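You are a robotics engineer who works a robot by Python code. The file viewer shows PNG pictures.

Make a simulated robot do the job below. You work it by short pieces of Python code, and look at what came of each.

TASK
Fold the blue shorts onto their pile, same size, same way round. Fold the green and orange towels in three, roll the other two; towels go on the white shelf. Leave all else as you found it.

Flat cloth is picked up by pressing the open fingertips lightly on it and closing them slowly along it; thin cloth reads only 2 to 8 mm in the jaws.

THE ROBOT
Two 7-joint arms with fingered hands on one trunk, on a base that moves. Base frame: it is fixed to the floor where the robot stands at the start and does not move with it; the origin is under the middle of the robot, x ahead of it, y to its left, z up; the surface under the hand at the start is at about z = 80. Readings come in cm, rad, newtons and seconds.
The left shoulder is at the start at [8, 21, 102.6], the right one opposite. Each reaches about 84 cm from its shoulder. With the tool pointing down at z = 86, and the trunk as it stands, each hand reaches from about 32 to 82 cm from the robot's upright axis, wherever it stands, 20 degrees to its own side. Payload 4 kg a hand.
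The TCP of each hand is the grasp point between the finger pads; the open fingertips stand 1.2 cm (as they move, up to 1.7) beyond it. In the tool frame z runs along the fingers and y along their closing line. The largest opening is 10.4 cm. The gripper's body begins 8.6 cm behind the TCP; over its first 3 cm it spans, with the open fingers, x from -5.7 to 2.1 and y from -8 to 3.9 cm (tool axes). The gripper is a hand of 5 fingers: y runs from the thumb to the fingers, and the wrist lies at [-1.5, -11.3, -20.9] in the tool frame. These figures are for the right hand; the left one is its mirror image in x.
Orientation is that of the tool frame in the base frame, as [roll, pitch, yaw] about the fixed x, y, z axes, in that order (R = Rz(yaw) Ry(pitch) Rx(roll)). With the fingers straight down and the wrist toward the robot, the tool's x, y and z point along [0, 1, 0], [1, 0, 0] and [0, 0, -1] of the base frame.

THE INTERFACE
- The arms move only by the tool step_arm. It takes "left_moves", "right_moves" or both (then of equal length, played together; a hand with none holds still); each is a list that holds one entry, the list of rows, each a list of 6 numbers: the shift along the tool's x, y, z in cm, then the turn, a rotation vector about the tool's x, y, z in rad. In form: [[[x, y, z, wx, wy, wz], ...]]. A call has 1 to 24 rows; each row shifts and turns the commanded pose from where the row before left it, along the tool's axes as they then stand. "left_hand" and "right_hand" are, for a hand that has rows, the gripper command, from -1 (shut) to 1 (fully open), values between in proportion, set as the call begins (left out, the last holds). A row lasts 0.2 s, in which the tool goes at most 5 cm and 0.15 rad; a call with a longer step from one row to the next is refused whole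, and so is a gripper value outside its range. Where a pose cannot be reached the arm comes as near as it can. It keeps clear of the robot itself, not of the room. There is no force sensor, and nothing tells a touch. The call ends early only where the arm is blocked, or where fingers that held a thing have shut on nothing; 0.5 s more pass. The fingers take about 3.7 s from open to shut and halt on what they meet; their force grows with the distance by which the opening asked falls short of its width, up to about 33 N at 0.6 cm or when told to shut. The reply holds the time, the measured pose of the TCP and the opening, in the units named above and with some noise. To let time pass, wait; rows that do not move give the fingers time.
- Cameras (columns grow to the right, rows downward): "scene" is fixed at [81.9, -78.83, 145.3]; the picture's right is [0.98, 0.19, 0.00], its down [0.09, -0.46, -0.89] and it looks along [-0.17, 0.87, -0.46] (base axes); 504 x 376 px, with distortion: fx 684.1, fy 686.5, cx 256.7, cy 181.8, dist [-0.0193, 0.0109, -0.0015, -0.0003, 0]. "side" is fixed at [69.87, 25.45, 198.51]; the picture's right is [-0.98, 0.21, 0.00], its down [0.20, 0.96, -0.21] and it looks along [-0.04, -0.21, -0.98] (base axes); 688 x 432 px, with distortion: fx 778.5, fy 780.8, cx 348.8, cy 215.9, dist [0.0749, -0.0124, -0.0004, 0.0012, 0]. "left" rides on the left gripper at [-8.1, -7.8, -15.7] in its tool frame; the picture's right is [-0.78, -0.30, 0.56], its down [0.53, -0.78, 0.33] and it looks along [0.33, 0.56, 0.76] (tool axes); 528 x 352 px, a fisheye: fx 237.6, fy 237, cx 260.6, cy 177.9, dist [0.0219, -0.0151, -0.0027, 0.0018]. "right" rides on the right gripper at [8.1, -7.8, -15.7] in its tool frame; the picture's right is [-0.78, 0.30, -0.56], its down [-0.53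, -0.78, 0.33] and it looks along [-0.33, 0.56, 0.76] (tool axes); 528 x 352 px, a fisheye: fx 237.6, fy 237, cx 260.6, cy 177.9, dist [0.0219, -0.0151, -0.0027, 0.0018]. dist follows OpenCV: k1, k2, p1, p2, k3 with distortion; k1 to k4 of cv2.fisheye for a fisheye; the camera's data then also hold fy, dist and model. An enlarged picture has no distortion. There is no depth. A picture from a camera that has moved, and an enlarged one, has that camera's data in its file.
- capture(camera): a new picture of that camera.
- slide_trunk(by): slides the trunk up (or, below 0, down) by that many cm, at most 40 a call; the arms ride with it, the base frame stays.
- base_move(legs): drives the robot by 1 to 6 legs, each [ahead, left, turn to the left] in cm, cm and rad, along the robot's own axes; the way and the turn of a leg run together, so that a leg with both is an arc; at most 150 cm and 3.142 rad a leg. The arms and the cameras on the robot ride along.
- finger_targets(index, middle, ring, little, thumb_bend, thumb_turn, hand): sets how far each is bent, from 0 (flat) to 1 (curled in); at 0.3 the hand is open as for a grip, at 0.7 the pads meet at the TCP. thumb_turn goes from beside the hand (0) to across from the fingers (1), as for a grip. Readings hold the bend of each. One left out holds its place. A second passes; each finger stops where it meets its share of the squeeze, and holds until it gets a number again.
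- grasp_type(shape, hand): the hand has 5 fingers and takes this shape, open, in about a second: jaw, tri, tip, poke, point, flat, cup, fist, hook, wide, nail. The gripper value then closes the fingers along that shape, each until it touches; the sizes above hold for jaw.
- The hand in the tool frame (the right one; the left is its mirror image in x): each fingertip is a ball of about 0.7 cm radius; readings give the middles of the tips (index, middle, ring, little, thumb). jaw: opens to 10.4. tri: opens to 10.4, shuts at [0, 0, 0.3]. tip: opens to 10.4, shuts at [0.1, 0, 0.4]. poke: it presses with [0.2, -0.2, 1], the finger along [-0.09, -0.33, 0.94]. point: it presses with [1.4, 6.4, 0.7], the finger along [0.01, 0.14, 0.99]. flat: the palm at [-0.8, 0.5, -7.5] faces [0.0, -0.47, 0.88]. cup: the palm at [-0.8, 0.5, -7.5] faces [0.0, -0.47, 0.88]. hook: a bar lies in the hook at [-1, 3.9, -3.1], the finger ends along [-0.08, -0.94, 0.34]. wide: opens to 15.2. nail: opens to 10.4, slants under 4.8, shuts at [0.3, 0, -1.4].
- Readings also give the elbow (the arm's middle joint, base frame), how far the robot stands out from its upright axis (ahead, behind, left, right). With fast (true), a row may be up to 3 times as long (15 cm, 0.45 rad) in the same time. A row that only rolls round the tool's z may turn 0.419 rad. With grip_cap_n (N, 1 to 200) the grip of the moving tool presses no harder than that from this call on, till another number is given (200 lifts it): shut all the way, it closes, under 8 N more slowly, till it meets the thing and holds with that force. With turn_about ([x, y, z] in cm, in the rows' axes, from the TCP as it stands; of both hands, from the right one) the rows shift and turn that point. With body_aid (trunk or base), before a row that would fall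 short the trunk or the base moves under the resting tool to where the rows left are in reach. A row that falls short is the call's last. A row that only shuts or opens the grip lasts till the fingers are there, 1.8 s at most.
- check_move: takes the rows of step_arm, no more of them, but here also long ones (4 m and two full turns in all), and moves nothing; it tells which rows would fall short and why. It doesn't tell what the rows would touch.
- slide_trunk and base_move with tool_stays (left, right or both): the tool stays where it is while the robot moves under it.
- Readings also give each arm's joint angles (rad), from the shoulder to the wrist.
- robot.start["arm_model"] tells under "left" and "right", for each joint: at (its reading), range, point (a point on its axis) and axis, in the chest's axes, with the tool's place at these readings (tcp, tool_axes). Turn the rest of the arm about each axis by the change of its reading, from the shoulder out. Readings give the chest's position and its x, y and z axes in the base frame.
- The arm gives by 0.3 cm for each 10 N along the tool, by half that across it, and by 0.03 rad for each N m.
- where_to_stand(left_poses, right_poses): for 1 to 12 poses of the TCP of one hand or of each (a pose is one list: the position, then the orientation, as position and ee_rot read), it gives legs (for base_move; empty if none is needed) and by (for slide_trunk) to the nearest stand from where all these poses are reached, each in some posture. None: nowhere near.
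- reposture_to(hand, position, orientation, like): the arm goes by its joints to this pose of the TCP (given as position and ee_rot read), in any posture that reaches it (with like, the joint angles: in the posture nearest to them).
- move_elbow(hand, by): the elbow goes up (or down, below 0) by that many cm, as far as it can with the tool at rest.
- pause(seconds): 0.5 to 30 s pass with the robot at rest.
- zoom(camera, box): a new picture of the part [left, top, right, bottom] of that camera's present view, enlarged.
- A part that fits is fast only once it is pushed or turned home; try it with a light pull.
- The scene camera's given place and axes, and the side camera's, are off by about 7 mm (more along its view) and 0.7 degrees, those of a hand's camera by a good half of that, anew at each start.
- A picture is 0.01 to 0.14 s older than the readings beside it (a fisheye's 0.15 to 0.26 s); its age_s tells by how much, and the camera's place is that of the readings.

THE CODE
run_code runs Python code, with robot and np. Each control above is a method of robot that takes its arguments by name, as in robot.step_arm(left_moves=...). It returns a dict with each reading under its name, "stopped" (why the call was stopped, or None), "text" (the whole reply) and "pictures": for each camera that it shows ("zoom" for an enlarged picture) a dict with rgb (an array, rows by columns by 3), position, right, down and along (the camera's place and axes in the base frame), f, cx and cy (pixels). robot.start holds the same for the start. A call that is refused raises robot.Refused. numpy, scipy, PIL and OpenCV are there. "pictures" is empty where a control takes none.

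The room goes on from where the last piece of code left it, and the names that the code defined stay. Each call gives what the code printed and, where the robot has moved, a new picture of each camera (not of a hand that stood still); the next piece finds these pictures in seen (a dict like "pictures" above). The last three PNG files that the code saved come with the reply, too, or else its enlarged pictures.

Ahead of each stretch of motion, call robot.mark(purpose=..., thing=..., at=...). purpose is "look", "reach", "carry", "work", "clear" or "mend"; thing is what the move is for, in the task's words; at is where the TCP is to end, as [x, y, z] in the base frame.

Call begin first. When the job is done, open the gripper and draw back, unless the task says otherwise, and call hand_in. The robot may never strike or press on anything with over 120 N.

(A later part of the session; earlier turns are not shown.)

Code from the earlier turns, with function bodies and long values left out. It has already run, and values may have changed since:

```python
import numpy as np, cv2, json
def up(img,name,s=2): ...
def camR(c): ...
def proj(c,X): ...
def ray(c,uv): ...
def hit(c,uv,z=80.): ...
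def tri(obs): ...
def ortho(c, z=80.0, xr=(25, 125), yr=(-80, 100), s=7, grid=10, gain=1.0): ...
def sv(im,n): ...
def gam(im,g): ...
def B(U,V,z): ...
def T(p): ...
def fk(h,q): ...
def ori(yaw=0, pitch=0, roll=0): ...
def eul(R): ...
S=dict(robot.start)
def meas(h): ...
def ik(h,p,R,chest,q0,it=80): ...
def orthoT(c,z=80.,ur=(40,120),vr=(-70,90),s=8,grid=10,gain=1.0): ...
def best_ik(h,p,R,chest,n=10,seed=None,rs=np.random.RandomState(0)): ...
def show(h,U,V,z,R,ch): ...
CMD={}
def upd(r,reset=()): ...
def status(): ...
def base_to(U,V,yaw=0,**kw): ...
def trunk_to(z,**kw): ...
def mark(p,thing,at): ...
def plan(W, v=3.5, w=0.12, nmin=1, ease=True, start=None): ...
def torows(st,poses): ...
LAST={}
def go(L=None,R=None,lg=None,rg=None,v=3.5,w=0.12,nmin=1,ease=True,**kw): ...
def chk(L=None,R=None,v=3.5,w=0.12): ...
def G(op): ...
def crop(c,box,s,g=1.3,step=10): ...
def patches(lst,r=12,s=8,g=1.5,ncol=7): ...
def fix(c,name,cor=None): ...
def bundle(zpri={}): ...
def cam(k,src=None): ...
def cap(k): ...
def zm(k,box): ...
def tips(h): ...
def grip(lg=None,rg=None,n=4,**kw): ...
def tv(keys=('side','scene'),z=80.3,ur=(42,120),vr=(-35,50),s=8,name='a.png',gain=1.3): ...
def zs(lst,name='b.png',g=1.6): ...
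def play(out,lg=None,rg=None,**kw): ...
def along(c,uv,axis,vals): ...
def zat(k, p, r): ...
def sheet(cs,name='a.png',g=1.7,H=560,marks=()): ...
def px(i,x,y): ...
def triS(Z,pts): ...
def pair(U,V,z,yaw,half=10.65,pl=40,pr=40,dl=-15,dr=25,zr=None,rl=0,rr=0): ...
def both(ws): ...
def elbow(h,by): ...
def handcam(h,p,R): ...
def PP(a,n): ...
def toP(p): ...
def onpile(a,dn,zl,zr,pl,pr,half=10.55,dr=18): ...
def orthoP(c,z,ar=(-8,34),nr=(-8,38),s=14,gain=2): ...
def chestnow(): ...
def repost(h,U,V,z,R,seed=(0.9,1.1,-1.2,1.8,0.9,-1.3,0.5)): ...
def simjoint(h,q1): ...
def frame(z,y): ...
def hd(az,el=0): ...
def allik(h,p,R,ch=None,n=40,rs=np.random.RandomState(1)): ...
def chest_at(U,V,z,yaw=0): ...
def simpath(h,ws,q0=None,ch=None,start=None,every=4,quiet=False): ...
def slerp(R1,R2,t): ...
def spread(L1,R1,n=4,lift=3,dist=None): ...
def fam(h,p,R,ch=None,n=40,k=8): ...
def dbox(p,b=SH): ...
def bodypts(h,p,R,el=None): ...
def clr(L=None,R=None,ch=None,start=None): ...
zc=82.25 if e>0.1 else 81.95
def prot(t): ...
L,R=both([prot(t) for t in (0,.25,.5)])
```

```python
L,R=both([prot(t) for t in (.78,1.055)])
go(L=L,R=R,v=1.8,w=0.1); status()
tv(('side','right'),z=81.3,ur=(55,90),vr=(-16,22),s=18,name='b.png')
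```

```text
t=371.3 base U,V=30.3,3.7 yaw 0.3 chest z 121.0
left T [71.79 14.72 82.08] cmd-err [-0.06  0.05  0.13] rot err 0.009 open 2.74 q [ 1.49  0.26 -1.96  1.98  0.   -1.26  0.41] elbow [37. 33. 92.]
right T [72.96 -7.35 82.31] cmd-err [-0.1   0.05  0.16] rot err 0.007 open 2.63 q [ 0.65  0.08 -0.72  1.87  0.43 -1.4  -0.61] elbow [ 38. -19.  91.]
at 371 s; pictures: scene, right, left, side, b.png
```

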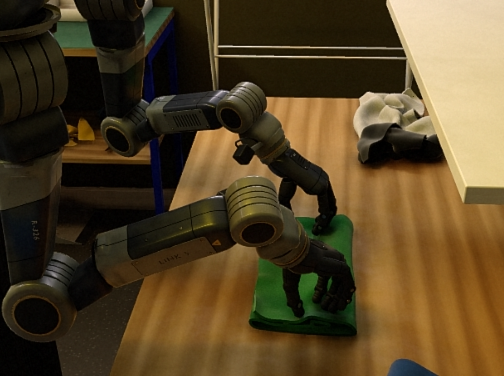

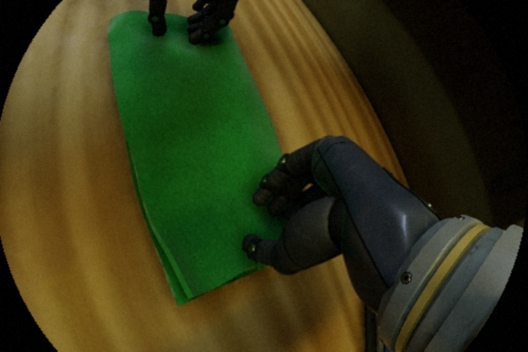

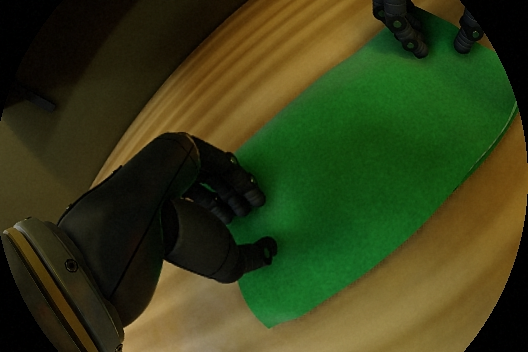

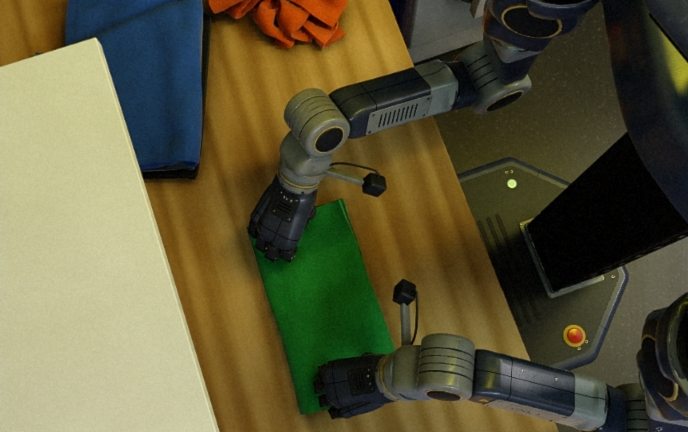

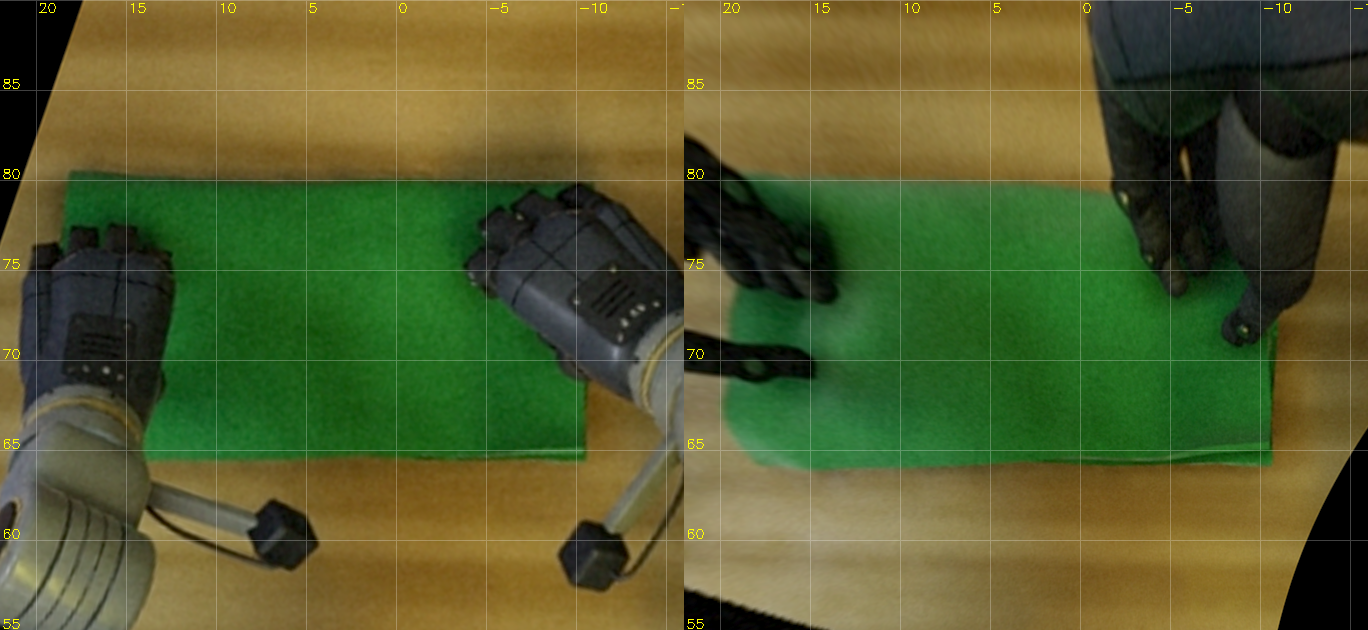

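```python
base_to(7.7,3.7,0.3); status()
tv(('side','right'),z=81.3,ur=(33,68),vr=(-16,22),s=18,name='b.png')
```

```text
t=373.7 base U,V=7.9,3.4 yaw 0.2 chest z 121.0
left T [49.36 14.74 82.07] cmd-err [0. 0. 0.] rot err 0.000 open 2.52 q [ 1.49  0.26 -1.96  1.98  0.01 -1.26  0.4 ] elbow [15. 33. 92.]
right T [50.63 -7.36 82.34] cmd-err [0. 0. 0.] rot err 0.000 open 2.41 q [ 0.65  0.08 -0.72  1.87  0.44 -1.4  -0.62] elbow [ 16. -19.  91.]
at 374 s; pictures: scene, right, left, side, b.png
```

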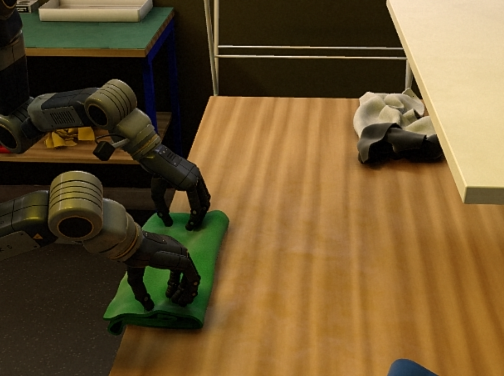

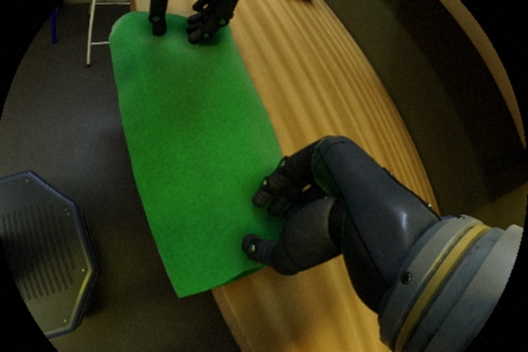

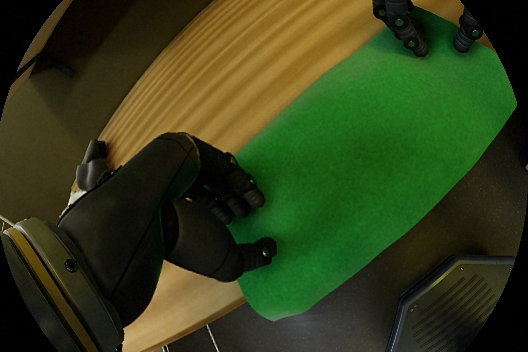

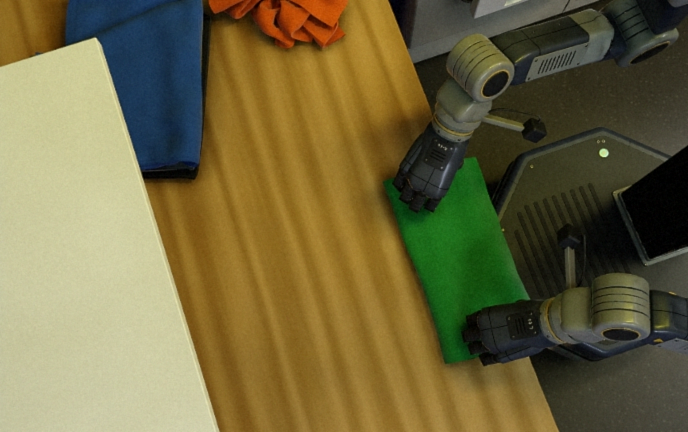

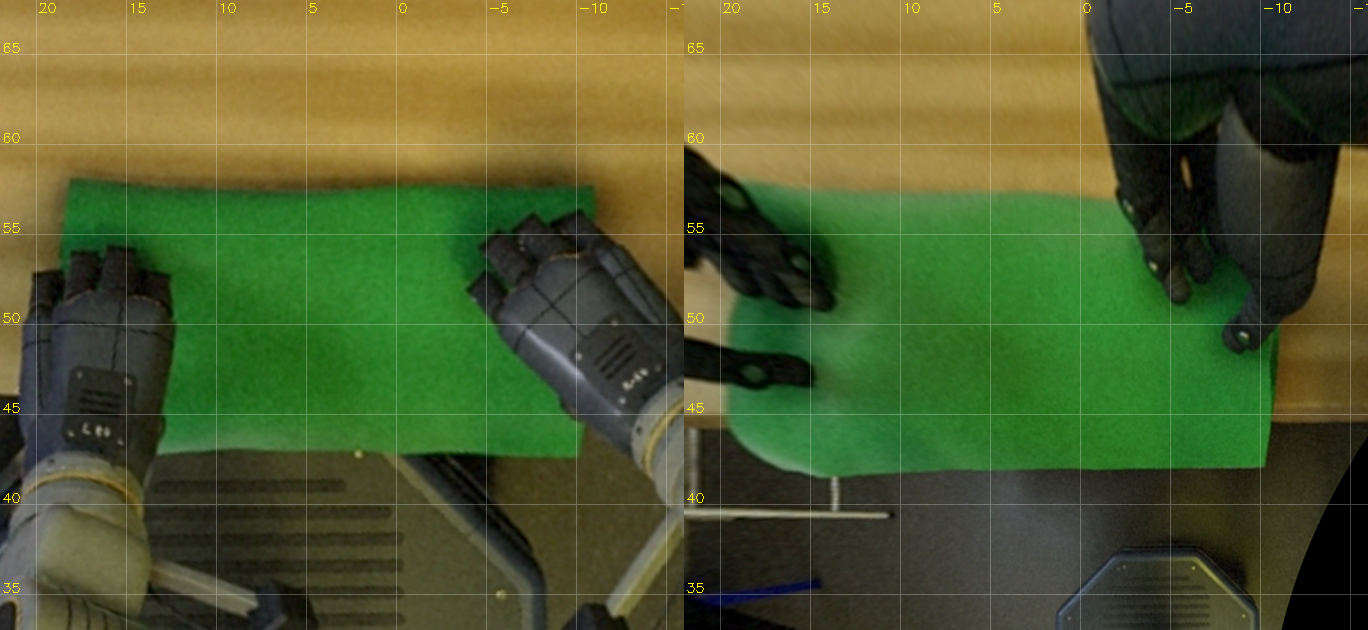

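```python
L=[(49,14.7,85,ori(-10,6)),(44,14.7,87.5,ori(-15,32)),(39.2,15.4,83.5,ori(-19,58)),(39.2,15.4,80.8,ori(-20,66))]
R=[(50.2,-7.3,85.2,ori(40,6)),(44.5,-7.2,87.7,ori(30,32)),(39.2,-7.4,83.5,ori(22,58)),(39.2,-7.4,80.8,ori(20,66))]
clr(L,R); chk(L=L,R=R); simpath('left',L,every=4); simpath('right',R,every=4)
mark('reach','green towel',(44,4,80.6))
go(L=L[:1],R=R[:1],v=3)
go(L=L[1:],R=R[1:],lg=G(8),rg=G(8),v=3,w=0.13); status(); print(tips('left'),tips('right'))
Z=[zat('scene',(44,-8,80),11),cap('side'),cap('left'),cap('right')]
sheet(Z,'a.png',1.8,marks=[(46.3,-10.5,80),(42.5,-10.5,81),(43.5,-10.5,78)])
```

```text
left shelf clr [39.9 39.9 40.8 41.9 43.3 44.8 46.6 48.8 50.9 52.5 53.7 54.5] min 39.9 | table clr min 6.3
right shelf clr [37.4 37.4 38.5 40.2 41.7 43.4 45.6 48.1 50.5 52.3 53.7 54.5] min 37.4 | table clr min 6.6
12 rows; left hand would fall short: row 6, 7, 8, 9, 10, 11, 12 (row 6: joint 3 at its end (1 is at the shoulder); short by 1.2 cm and 0.105 rad; another posture of the arm reaches the last pose; with body_aid the robot looks for a place from which the rows are in reach)
  [49. 15. 84.] [ 1.51  0.3  -1.99  2.03  0.01 -1.25  0.42] e0.0 elbow [14. 34. 93.]
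  [45. 15. 87.] [ 1.6   0.85 -2.55  2.22 -0.67 -0.89  1.34] e2.8 elbow [ 14.  48. 103.]
  [40. 15. 85.] [ 1.85  1.09 -2.55  2.12 -2.2  -1.37  2.07] e39.0 elbow [  7.  50. 109.]
  [39. 15. 81.] [ 1.85  0.87 -2.55  1.66 -2.31 -1.37  2.52] e28.9 elbow [  8.  47. 103.]
  [50. -7. 84.] [ 0.66  0.06 -0.71  1.92  0.45 -1.39 -0.61] e0.0 elbow [ 15. -19.  91.]
  [46. -7. 88.] [ 0.76 -0.53 -0.42  2.18  0.76 -1.1  -1.17] e0.0 elbow [ 3. -7. 96.]
  [40. -7. 85.] [ 0.73 -0.86 -0.05  1.89  1.76 -1.14 -2.16] e0.0 elbow [ -2.  -2. 103.]
  [39. -7. 81.] [ 0.8  -0.71 -0.05  1.46  2.05 -1.42 -2.5 ] e0.0 elbow [  1.  -3. 100.]
SHORT/STOP clock: 378.5
left_position: [42.97, 19.8, 87.39]
left_ee_rot: [2.677, 0.002, 1.448]
left_opening: 8.15
left_shape: jaw
left_bend: [0.39, 0.39, 0.39, 0.4, 0.39, 0.99]
left_fingertips: [[-0.61, 4.68, 0.41], [1.18, 4.81, 0.4], [2.75, 4.72, 0.11], [4.24, 4.81, -1.47], [0.0, -4.83, 0.34]]
left_joint angles: [1.276, 1.005, -2.564, 2.225, -0.677, -1.1, 1.613]
left_elbow: [16.2, 52.3, 106.3]
left hand out of reach, approached as far as the arm can: row 4 (row 4: joint 3 at its end (1 is at the shoulder); short by 0.4 cm and 0.035 rad)
right_position: [45.68, -1.86, 87.73]
right_ee_rot: [2.639, 0.008, 
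extra: {'left hand out of reach, approached as far as the arm can': 'row 4 (row 4: joint 3 at its end (1 is at the shoulder); short by 0.4 cm and 0.035 rad)'}
t=378.5 base U,V=7.9,3.4 yaw 0.2 chest z 121.0
left T [44.99 14.64 87.39] cmd-err [0. 0. 0.] rot err 0.000 open 8.15 q [ 1.28  1.   -2.56  2.22 -0.68 -1.1   1.61] elbow [ 22.  50. 106.]
right T [45.15 -7.19 87.73] cmd-err [0. 0. 0.] rot err 0.000 open 7.84 q [-0.67 -0.64  0.44  2.19  0.67 -0.49 -0.47] elbow [  0. -29.  98.]
[[49.09 13.01 89.12]
 [49.62 14.72 89.19]
 [49.79 16.3  89.4 ]
 [49.54 17.89 90.85]
 [40.94 15.62 84.92]] [[48.55 -4.44 89.63]
 [49.33 -5.85 89.64]
 [50.13 -7.44 89.99]
 [50.46 -9.16 91.39]
 [41.69 -9.29 85.18]]
at 379 s; pictures: scene, right, left, side, a.png
```

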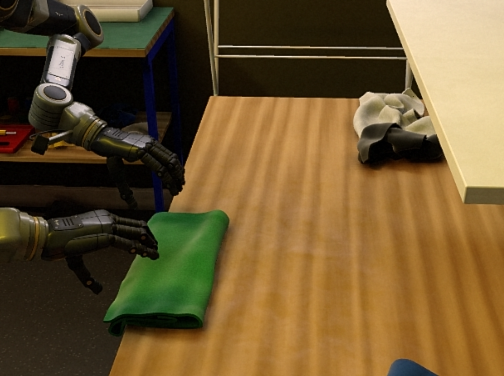

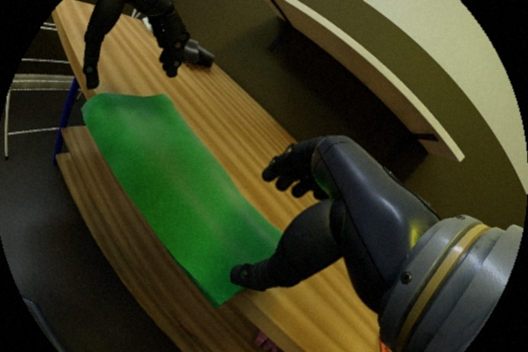

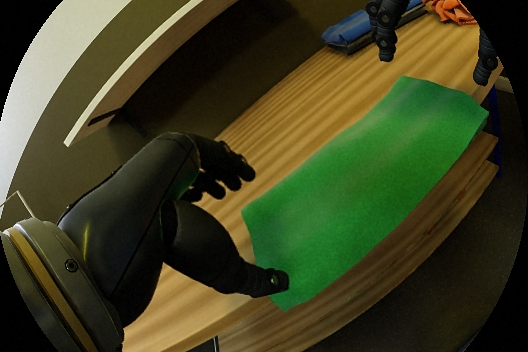

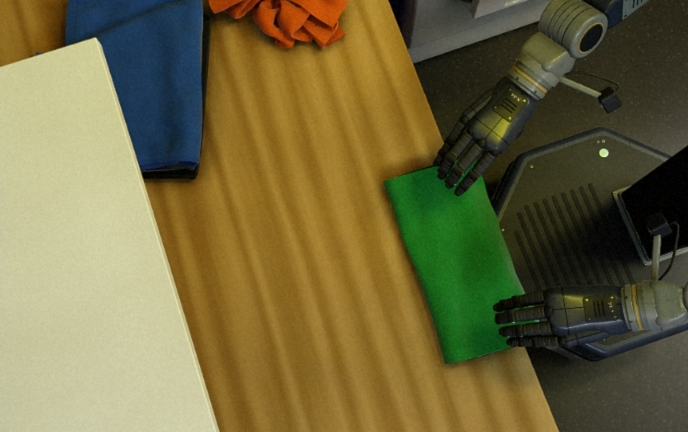

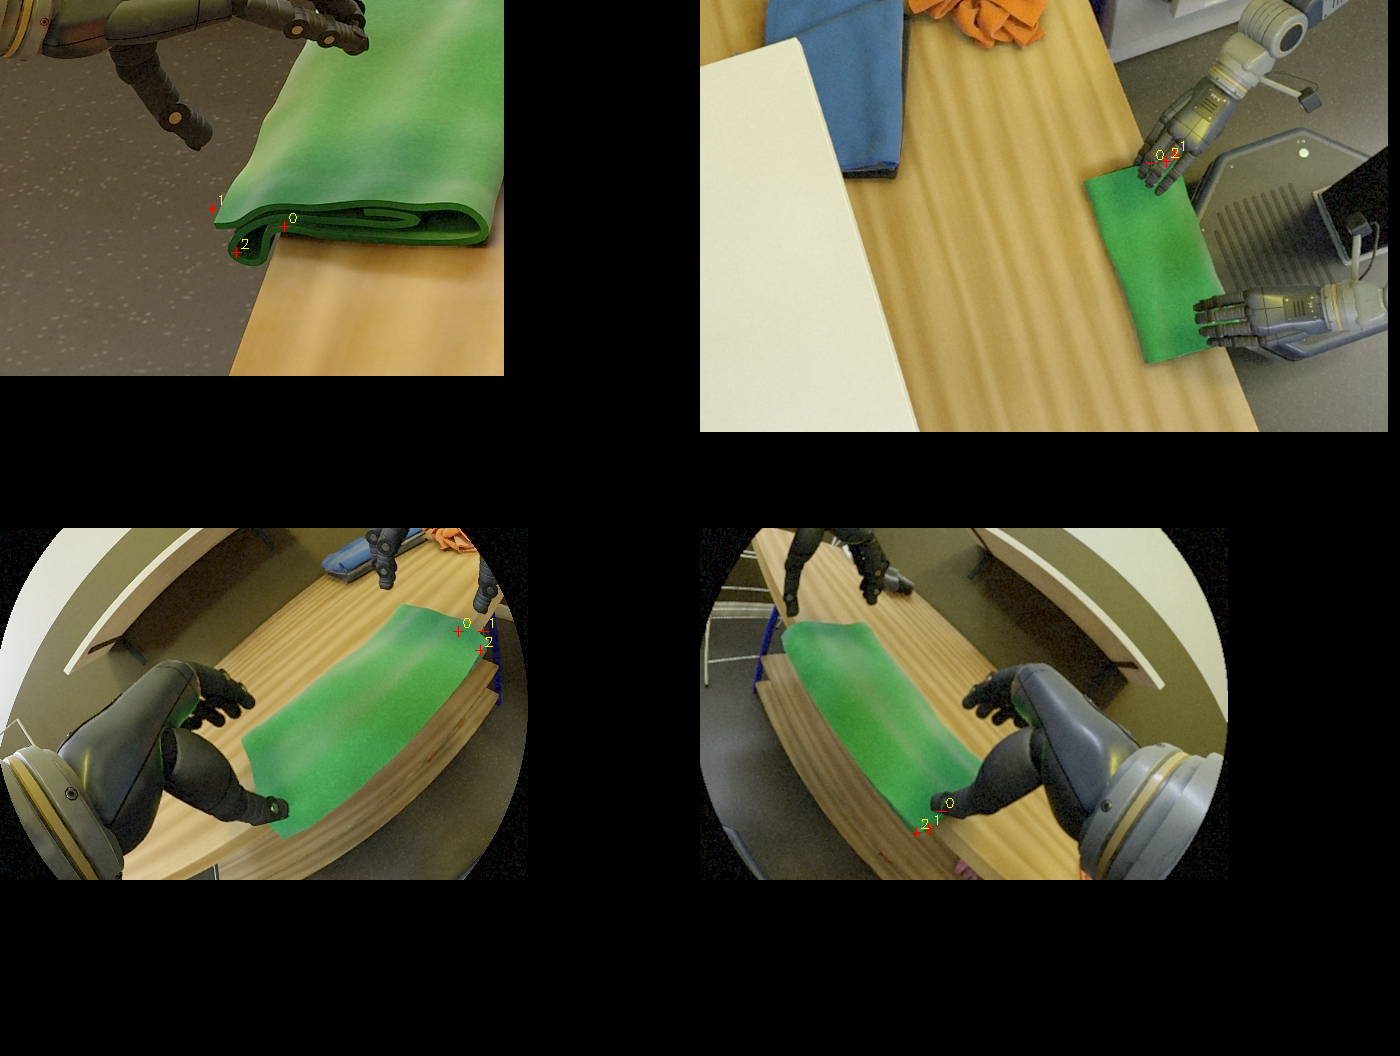

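```python
def chk(L=None,R=None,v=3.5,w=0.12):
    W={}
    if L: W['left']=L
    if R: W['right']=R
    out=plan(W,v,w); a={}
    for h in out:
        ps=out[h]; idx=np.unique(np.linspace(0,len(ps)-1,min(24,len(ps))).round().astype(int)); a[h+'_moves']=[torows(CMD[h],[ps[i] for i in idx])]
    t=robot.check_move(**a)['text']
    print(len(ps),'rows;',' | '.join(l for l in t.split('\n') if 'fingertips' not in l))
    return 'every row is in reach' in t
def simjoint2(h,q1,n=9):
    q0=np.array(S[h+'_joint angles']); cp,cR=chestnow()
    for t in np.linspace(0,1,n):
        p,R,pts,_=fk(h,q0+t*(q1-q0)); P=cp+cR@p; Rm=cR@R
        th=T(P+Rm@[0,-4.8,.3]); fi=T(P+Rm@[0,4.8,.4])
        print('  tcp',T(P).round(0),'thumb',th.round(0),'fing',fi.round(0),'el',T(cp+cR@pts[3]).round(0))
for P_,R_ in (((38.5,15.4,82),ori(-20,64)),((38.5,15.4,87),ori(-20,55))):
    for seed in ([-0.2,-0.6,0.1,1.6,-0.3,0.7,0.3],[-0.9,-0.7,0.3,1.6,0.6,0.7,-0.3],[0.6,-0.8,-0.4,1.6,-1.0,0.9,1.0]):
        q,e,pts=ik('left',B(*P_),R_,chestnow(),seed); print(P_,q.round(2),round(e,2)); simjoint2('left',q,7)
```

```text
(38.5, 15.4, 82) [-0.14 -0.75  0.02  1.55 -0.26  0.99  0.21] 0.0
  tcp [45. 15. 88.] thumb [41. 16. 85.] fing [49. 14. 89.] el [ 22.  50. 106.]
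  tcp [50.  0. 96.] thumb [47.  2. 93.] fing [53. -1. 99.] el [24. 43. 99.]
  tcp [ 52.  -7. 105.] thumb [ 49.  -6. 101.] fing [ 54.  -8. 108.] el [23. 35. 94.]
  tcp [ 53.  -8. 108.] thumb [ 52.  -8. 103.] fing [ 56.  -8. 112.] el [17. 28. 91.]
  tcp [ 53.  -5. 102.] thumb [52. -5. 98.] fing [ 56.  -4. 107.] el [ 9. 24. 92.]
  tcp [49.  3. 91.] thumb [47.  2. 87.] fing [51.  3. 96.] el [ 1. 24. 95.]
  tcp [39. 15. 82.] thumb [37. 16. 78.] fing [41. 15. 86.] el [ -6.  27. 100.]
(38.5, 15.4, 82) [-0.83 -0.76  0.04  1.55  0.52  1.05 -0.34] 0.0
  tcp [45. 15. 88.] thumb [41. 16. 85.] fing [49. 14. 89.] el [ 22.  50. 106.]
  tcp [45. -4. 94.] thumb [42. -2. 91.] fing [49. -6. 97.] el [26. 42. 99.]
  tcp [ 42. -15. 104.] thumb [ 39. -14. 100.] fing [ 44. -18. 107.] el [25. 33. 94.]
  tcp [ 40. -19. 108.] thumb [ 37. -19. 104.] fing [ 42. -20. 113.] el [18. 27. 91.]
  tcp [ 40. -16. 104.] thumb [ 37. -17.  99.] fing [ 42. -16. 108.] el [ 9. 27. 92.]
  tcp [39. -5. 91.] thumb [37. -6. 87.] fing [42. -5. 95.] el [ 2. 32. 95.]
  tcp [39. 15. 82.] thumb [37. 16. 78.] fing [41. 15. 86.] el [  1.  41. 101.]
(38.5, 15.4, 82) [ 0.57 -0.75 -0.01  1.55 -0.96  1.27  0.64] 0.01
  tcp [45. 15. 88.] thumb [41. 16. 85.] fing [49. 14. 89.] el [ 22.  50. 106.]
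  tcp [52.  4. 98.] thumb [49.  5. 94.] fing [ 56.   2. 101.] el [22. 44. 99.]
  tcp [ 58.   1. 107.] thumb [ 56.   2. 103.] fing [ 60.   1. 111.] el [20. 36. 94.]
  tcp [ 61.   5. 110.] thumb [ 60.   5. 105.] fing [ 62.   5. 114.] el [16. 28. 91.]
  tcp [ 60.  10. 104.] thumb [59. 10. 99.] fing [ 62.  10. 108.] el [10. 21. 92.]
  tcp [53. 14. 92.] thumb [52. 14. 88.] fing [55. 13. 97.] el [ 4. 16. 95.]
  tcp [39. 15. 82.] thumb [37. 16. 78.] fing [41. 15. 86.] el [ -3.  13. 100.]
(38.5, 15.4, 87) [-0.18 -0.92  0.02  1.91 -0.31  0.64  0.28] 0.0
  tcp [45. 15. 88.] thumb [41. 16. 85.] fing [49. 14. 89.] el [ 22.  50. 106.]
  tcp [49. -0. 98.] thumb [45.  1. 95.] fing [ 52.  -2. 101.] el [24. 42. 99.]
  tcp [ 50.  -7. 109.] thumb [ 47.  -7. 104.] fing [ 52.  -8. 112.] el [22. 34. 93.]
  tcp [ 51.  -6. 112.] thumb [ 49.  -7. 108.] fing [ 54.  -6. 116.] el [15. 26. 91.]
  tcp [ 51.  -2. 107.] thumb [ 49.  -3. 103.] fing [ 54.  -2. 111.] el [ 6. 23. 93.]
  tcp [47.  4. 96.] thumb [45.  4. 92.] fing [ 50.   5. 100.] el [-3. 24. 97.]
  tcp [39. 15. 87.] thumb [36. 16. 83.] fing [41. 14. 91.] el [ -9.  29. 104.]
(38.5, 15.4, 87) [-0.75 -0.94  0.04  1.91  0.6   0.71 -0.45] 0.0
  tcp [45. 15. 88.] thumb [41. 16. 85.] fing [49. 14. 89.] el [ 22.  50. 106.]
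  tcp [45. -4. 96.] thumb [41. -2. 93.] fing [48. -6. 99.] el [26. 41. 98.]
  tcp [ 41. -14. 107.] thumb [ 38. -13. 103.] fing [ 43. -16. 110.] el [23. 32. 93.]
  tcp [ 39. -16. 112.] thumb [ 36. -16. 108.] fing [ 41. -17. 116.] el [16. 26. 91.]
  tcp [ 40. -13. 108.] thumb [ 37. -13. 104.] fing [ 43. -12. 112.] el [ 6. 27. 93.]
  tcp [39. -3. 96.] thumb [36. -3. 92.] fing [42. -3. 99.] el [-1. 33. 98.]
  tcp [39. 15. 87.] thumb [36. 16. 83.] fing [41. 14. 91.] el [ -3.  42. 105.]
(38.5, 15.4, 87) [ 0.48 -0.92 -0.01  1.91 -1.08  0.99  0.83] 0.01
  tcp [45. 15. 88.] thumb [41. 16. 85.] fing [49. 14. 89.] el [ 22.  50. 106.]
  tcp [ 51.   3. 101.] thumb [48.  3. 97.] fing [ 54.   2. 104.] el [22. 43. 99.]
  tcp [ 55.   1. 112.] thumb [ 53.   0. 108.] fing [ 57.   1. 116.] el [20. 35. 93.]
  tcp [ 57.   5. 116.] thumb [ 56.   4. 111.] fing [ 59.   6. 120.] el [15. 26. 91.]
  tcp [ 57.  11. 110.] thumb [ 56.  10. 105.] fing [ 59.  11. 115.] el [ 8. 19. 93.]
  tcp [52. 14. 98.] thumb [50. 14. 94.] fing [ 54.  14. 103.] el [ 0. 15. 97.]
  tcp [39. 15. 87.] thumb [36. 16. 83.] fing [41. 14. 91.] el [ -7.  13. 104.]
at 379 s; pictures: none, as the robot has not moved
```

```python
R=[(39.2,-7.0,83.5,ori(22,56)),(38.8,-7.0,80.6,ori(20,64))]
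if chk(R=R): go(R=R,v=3,w=0.13)
mark('mend','green towel',(38.5,15.2,81))
repost('left',38.5,15.2,81,ori(-20,64),seed=[0.05,-0.72,0.0,1.55,-0.45,1.05,0.35])
status(); print(tips('left'),tips('right'))
Z=[zat('scene',(44,-8,80),11),cap('side'),cap('left'),cap('right')]
sheet(Z,'a.png',1.8,marks=[(46.3,-10.5,80),(46.3,18.5,80)])
```

```text
7 rows; every row is in reach
left [ 0.05 -0.73  0.01  1.51 -0.46  1.05  0.33] 0.0 [ -6.  23. 100.]
t=385.5 base U,V=7.9,3.4 yaw 0.2 chest z 121.0
left T [38.53 15.2  81.04] cmd-err [0. 0. 0.] rot err 0.000 open 7.95 q [ 0.03 -0.73  0.    1.5  -0.44  1.05  0.31] elbow [ -6.  24. 100.]
right T [38.75 -7.05 80.55] cmd-err [-0.05 -0.05 -0.05] rot err 0.006 open 7.84 q [-0.87 -0.72  0.01  1.49  0.58  1.09 -0.4 ] elbow [  2. -34. 100.]
[[40.6  13.81 85.07]
 [41.25 15.48 85.19]
 [41.5  17.06 85.23]
 [40.71 18.93 86.  ]
 [36.83 15.8  76.55]] [[ 40.87  -5.66  84.6 ]
 [ 41.37  -7.19  84.55]
 [ 41.7   -8.96  84.75]
 [ 41.07 -10.95  85.53]
 [ 37.    -7.67  76.15]]
at 385 s; pictures: scene, right, left, side, a.png
```

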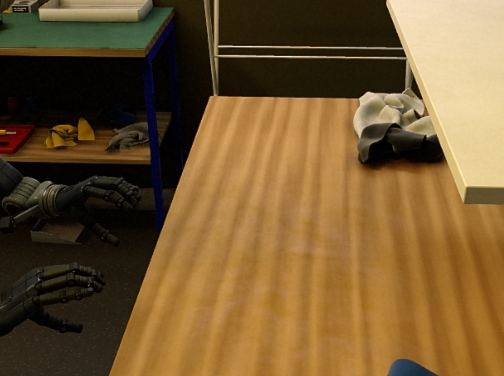

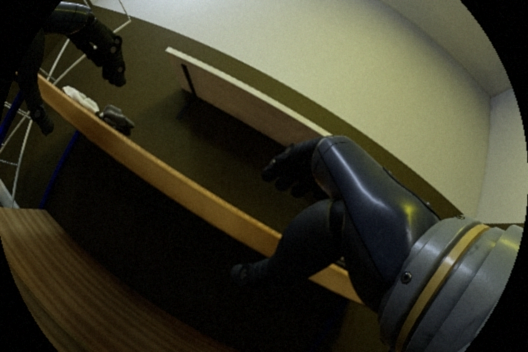

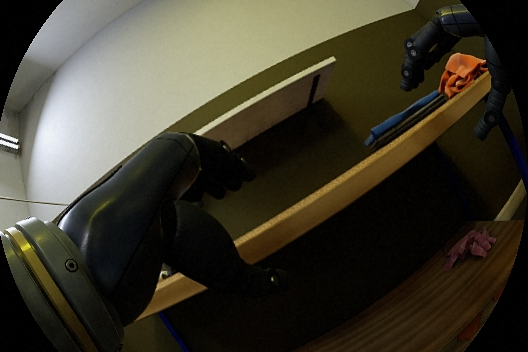

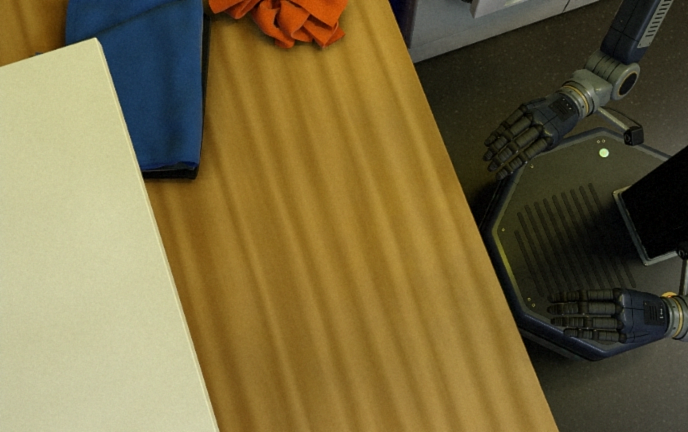

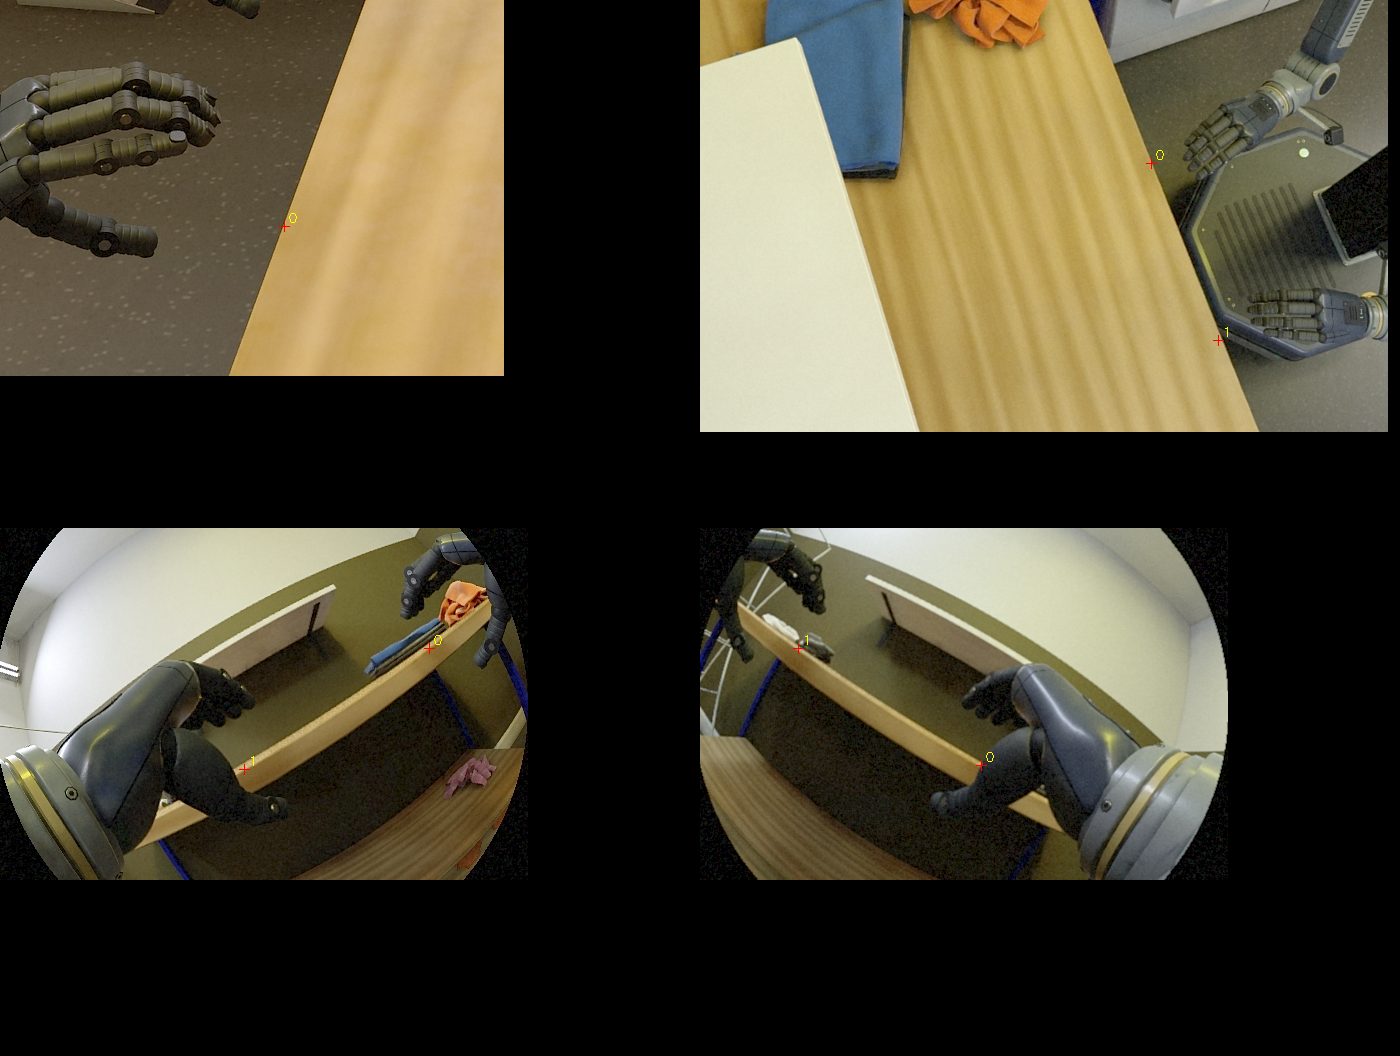

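```python
Z=[cap('left'),cap('right'),zm('left',[330,190,528,352]),zm('scene',[0,200,200,376])]
sheet(Z,'a.png',2.2,marks=[(42,4,0),(50,4,0),(50,4,40),(35,4,20)])
print(LAST['r']['text'] if LAST.get('r') else '')
```

```text
clock: 380.4
left_position: [43.03, 19.79, 87.34]
left_ee_rot: [2.679, 0.002, 1.448]
left_opening: 8.15
left_shape: jaw
left_bend: [0.39, 0.39, 0.39, 0.4, 0.39, 0.99]
left_fingertips: [[-0.61, 4.68, 0.41], [1.18, 4.81, 0.4], [2.75, 4.72, 0.11], [4.24, 4.81, -1.47], [0.0, -4.83, 0.34]]
left_joint angles: [1.276, 1.004, -2.56, 2.227, -0.672, -1.098, 1.607]
left_elbow: [16.2, 52.3, 106.2]
right_position: [39.4, -2.43, 80.46]
right_ee_rot: [2.03, -0.001, 2.038]
right_opening: 7.84
right_shape: jaw
right_bend: [0.39, 0.39, 0.4, 0.39, 0.41, 0.99]
right_fingertips: [[0.59, 4.72, 0.42], [-1.02, 4.66, 0.39], [-2.8, 4.71, 0.03], [-4.45, 4.84, -1.47], [0.01, -4.77, 0.29]]
right_joint angles: [-0.867, -0.716, 0.007, 1.489, 0.583, 1.089, -0.396]
right_elbow: [6.3, -33.1, 99.6]
right joints allow a turn about the tool's z of: [2.967, -4.712]
trunk travel left (down, up): [-58.5, 25.5]
robot x, y, heading: [7.44, 4.29, 0.121]
stands out: [43.0, 27.0, 52.0, 45.0]
chest position: [7.54, 4.48, 120.94]
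chest axes: [[0.9924, 0.1232, -0.0009], [-0.1232, 0.9924, -0.0002], [0.0009, 0.0003, 1.0]]
at 385 s; pictures: a.png
```

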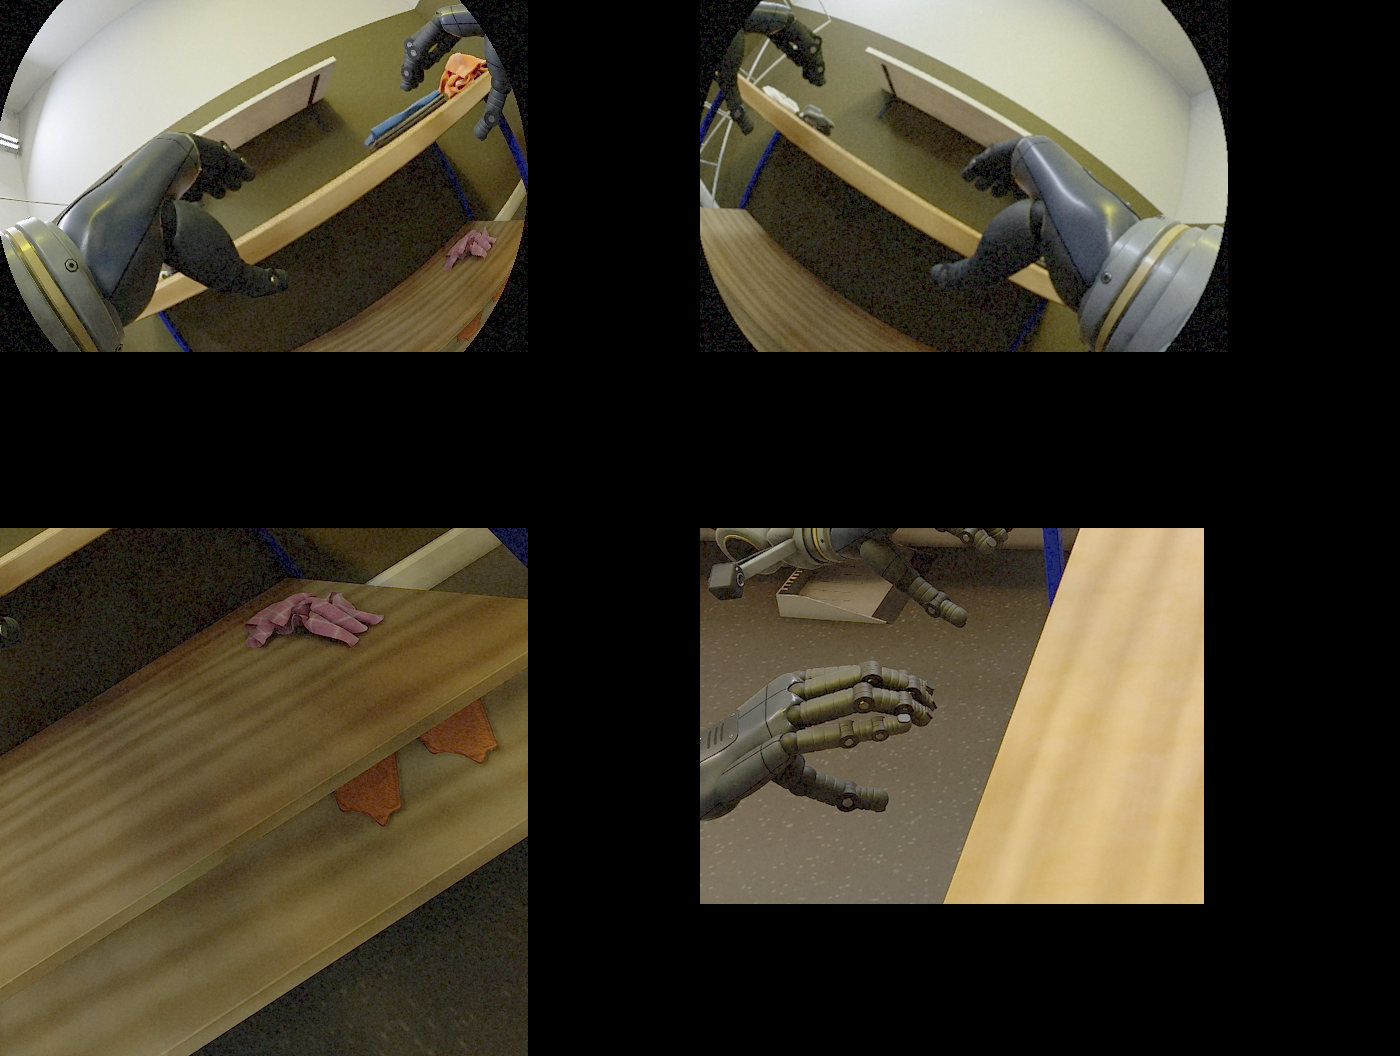

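```python
R=[(38,-8,73,ori(20,12))]
mark('mend','green towel',(38,-8,73))
if chk(R=R): go(R=R,v=3,w=0.13)
status()
Z=[cap('right')]
sheet(Z,'a.png',2.0,marks=[(42,4,0),(50,4,0),(60,4,0),(35,4,20)])
```

```text
10 rows; every row is in reach
t=388.2 base U,V=7.9,3.4 yaw 0.2 chest z 121.0
left T [38.53 15.22 81.02] cmd-err [-0.01  0.02 -0.02] rot err 0.001 open 7.95 q [ 0.03 -0.73  0.    1.5  -0.44  1.05  0.31] elbow [ -6.  24. 100.]
right T [38.05 -7.98 72.97] cmd-err [ 0.05  0.02 -0.03] rot err 0.005 open 7.84 q [ 0.17 -0.71 -0.16  1.92  0.52 -0.48 -0.82] elbow [ -5. -14. 100.]
at 388 s; pictures: scene, right, side, a.png
```

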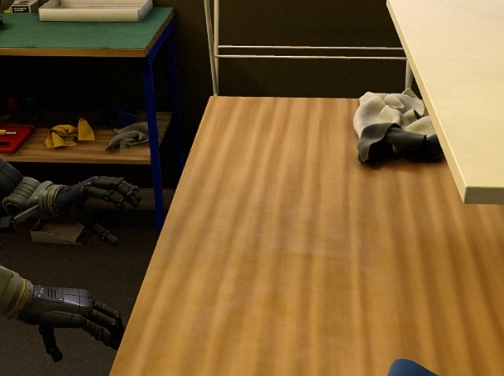

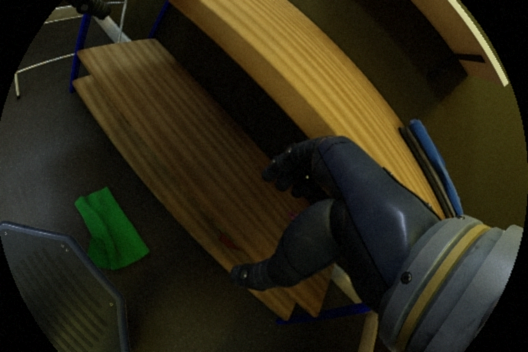

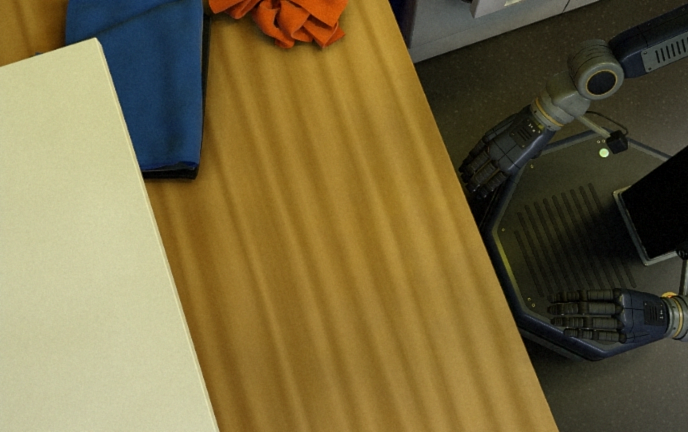

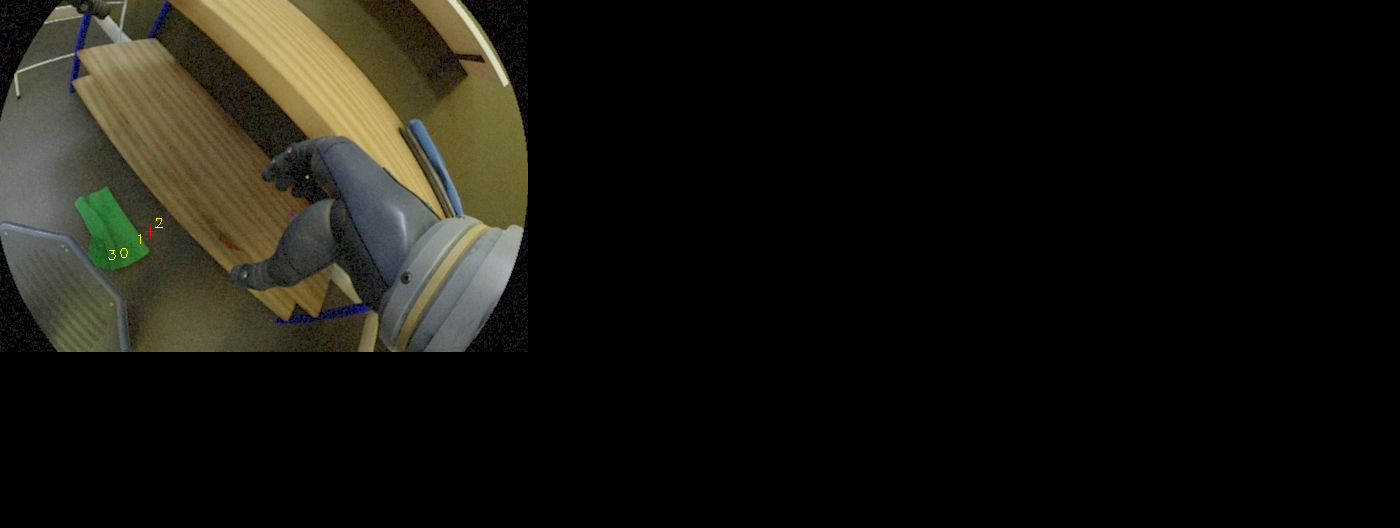

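```python
c=zm('right',[55,170,175,290])
sheet([c],'a.png',1.9)
sv(orthoT(c,1.0,(28,65),(-8,42),s=16,grid=5,gain=2.0),'b.png')
c0=cap('right')
for nm,uv in (('leg L foot',(73,91)),('leg R foot',(277,322))): print(nm,T(hit(c0,np.array(uv,float),0)).round(1))
```

```text
leg L foot [69.6 82.3  0. ]
leg R foot [ 70.  -62.5   0. ]
at 388 s; pictures: a.png, b.png
```

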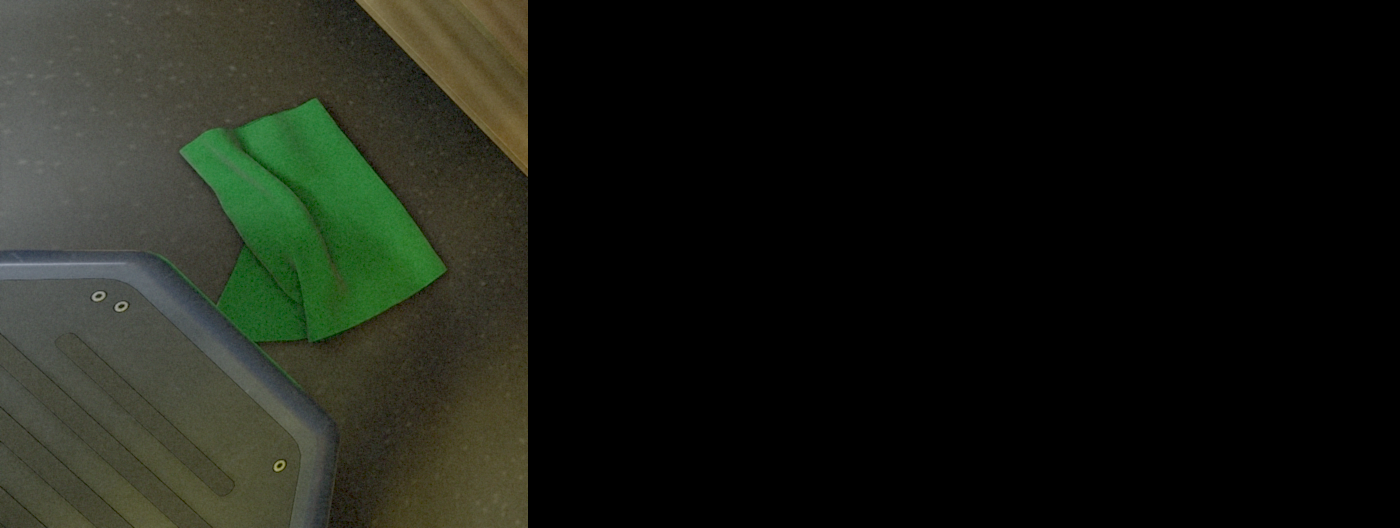

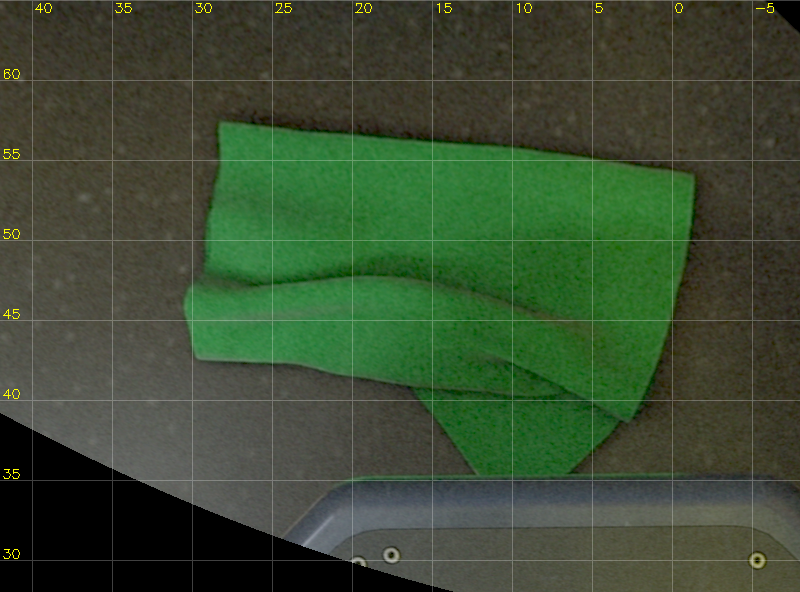

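```python
mark('mend','green towel',(54,13,10))
trunk_to(93); status()
L=[(44,19,48,ori(-18,36)),(50,24,42,ori(-12,6))]
R=[(44,-3,44,ori(18,10)),(48,2,42,ori(15,6))]
simpath('left',L); simpath('right',R)
ok=chk(L=L,R=R)
Z=[cap('right'),zat('right',(48,14,1),22)]
sheet(Z,'a.png',2.0)
```

```text
t=392.0 base U,V=7.9,3.4 yaw 0.2 chest z 93.1
left T [38.54 15.18 53.07] cmd-err [0. 0. 0.] rot err 0.000 open 7.95 q [ 0.03 -0.73  0.    1.5  -0.43  1.05  0.3 ] elbow [-6. 24. 72.]
right T [38.06 -7.96 45.07] cmd-err [0. 0. 0.] rot err 0.000 open 7.84 q [ 0.18 -0.71 -0.16  1.92  0.52 -0.48 -0.82] elbow [ -5. -14.  72.]
  [39. 16. 53.] [ 0.01 -0.73  0.01  1.53 -0.45  0.97  0.33] e0.0 elbow [-6. 24. 72.]
  [44. 19. 48.] [-0.3  -0.66  0.17  1.72 -0.61  0.31  0.65] e0.0 elbow [-4. 30. 71.]
  [48. 23. 44.] [-1.38 -0.7   0.71  1.7  -0.24 -0.41  0.91] e0.0 elbow [10. 44. 71.]
  [50. 24. 42.] [-1.65 -0.76  0.87  1.62  0.   -0.53  0.88] e0.0 elbow [16. 46. 72.]
  [39. -7. 45.] [ 0.26 -0.67 -0.23  1.9   0.44 -0.51 -0.78] e0.0 elbow [ -4. -13.  71.]
  [47.  1. 43.] [ 0.92 -0.51 -0.95  1.61 -0.19 -0.58 -0.33] e0.0 elbow [ 5. -6. 68.]
  [48.  2. 42.] [ 1.01 -0.52 -1.05  1.56 -0.26 -0.58 -0.28] e0.0 elbow [ 6. -5. 68.]
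11 rows; every row is in reach
at 392 s; pictures: scene, right, left, side, a.png
```

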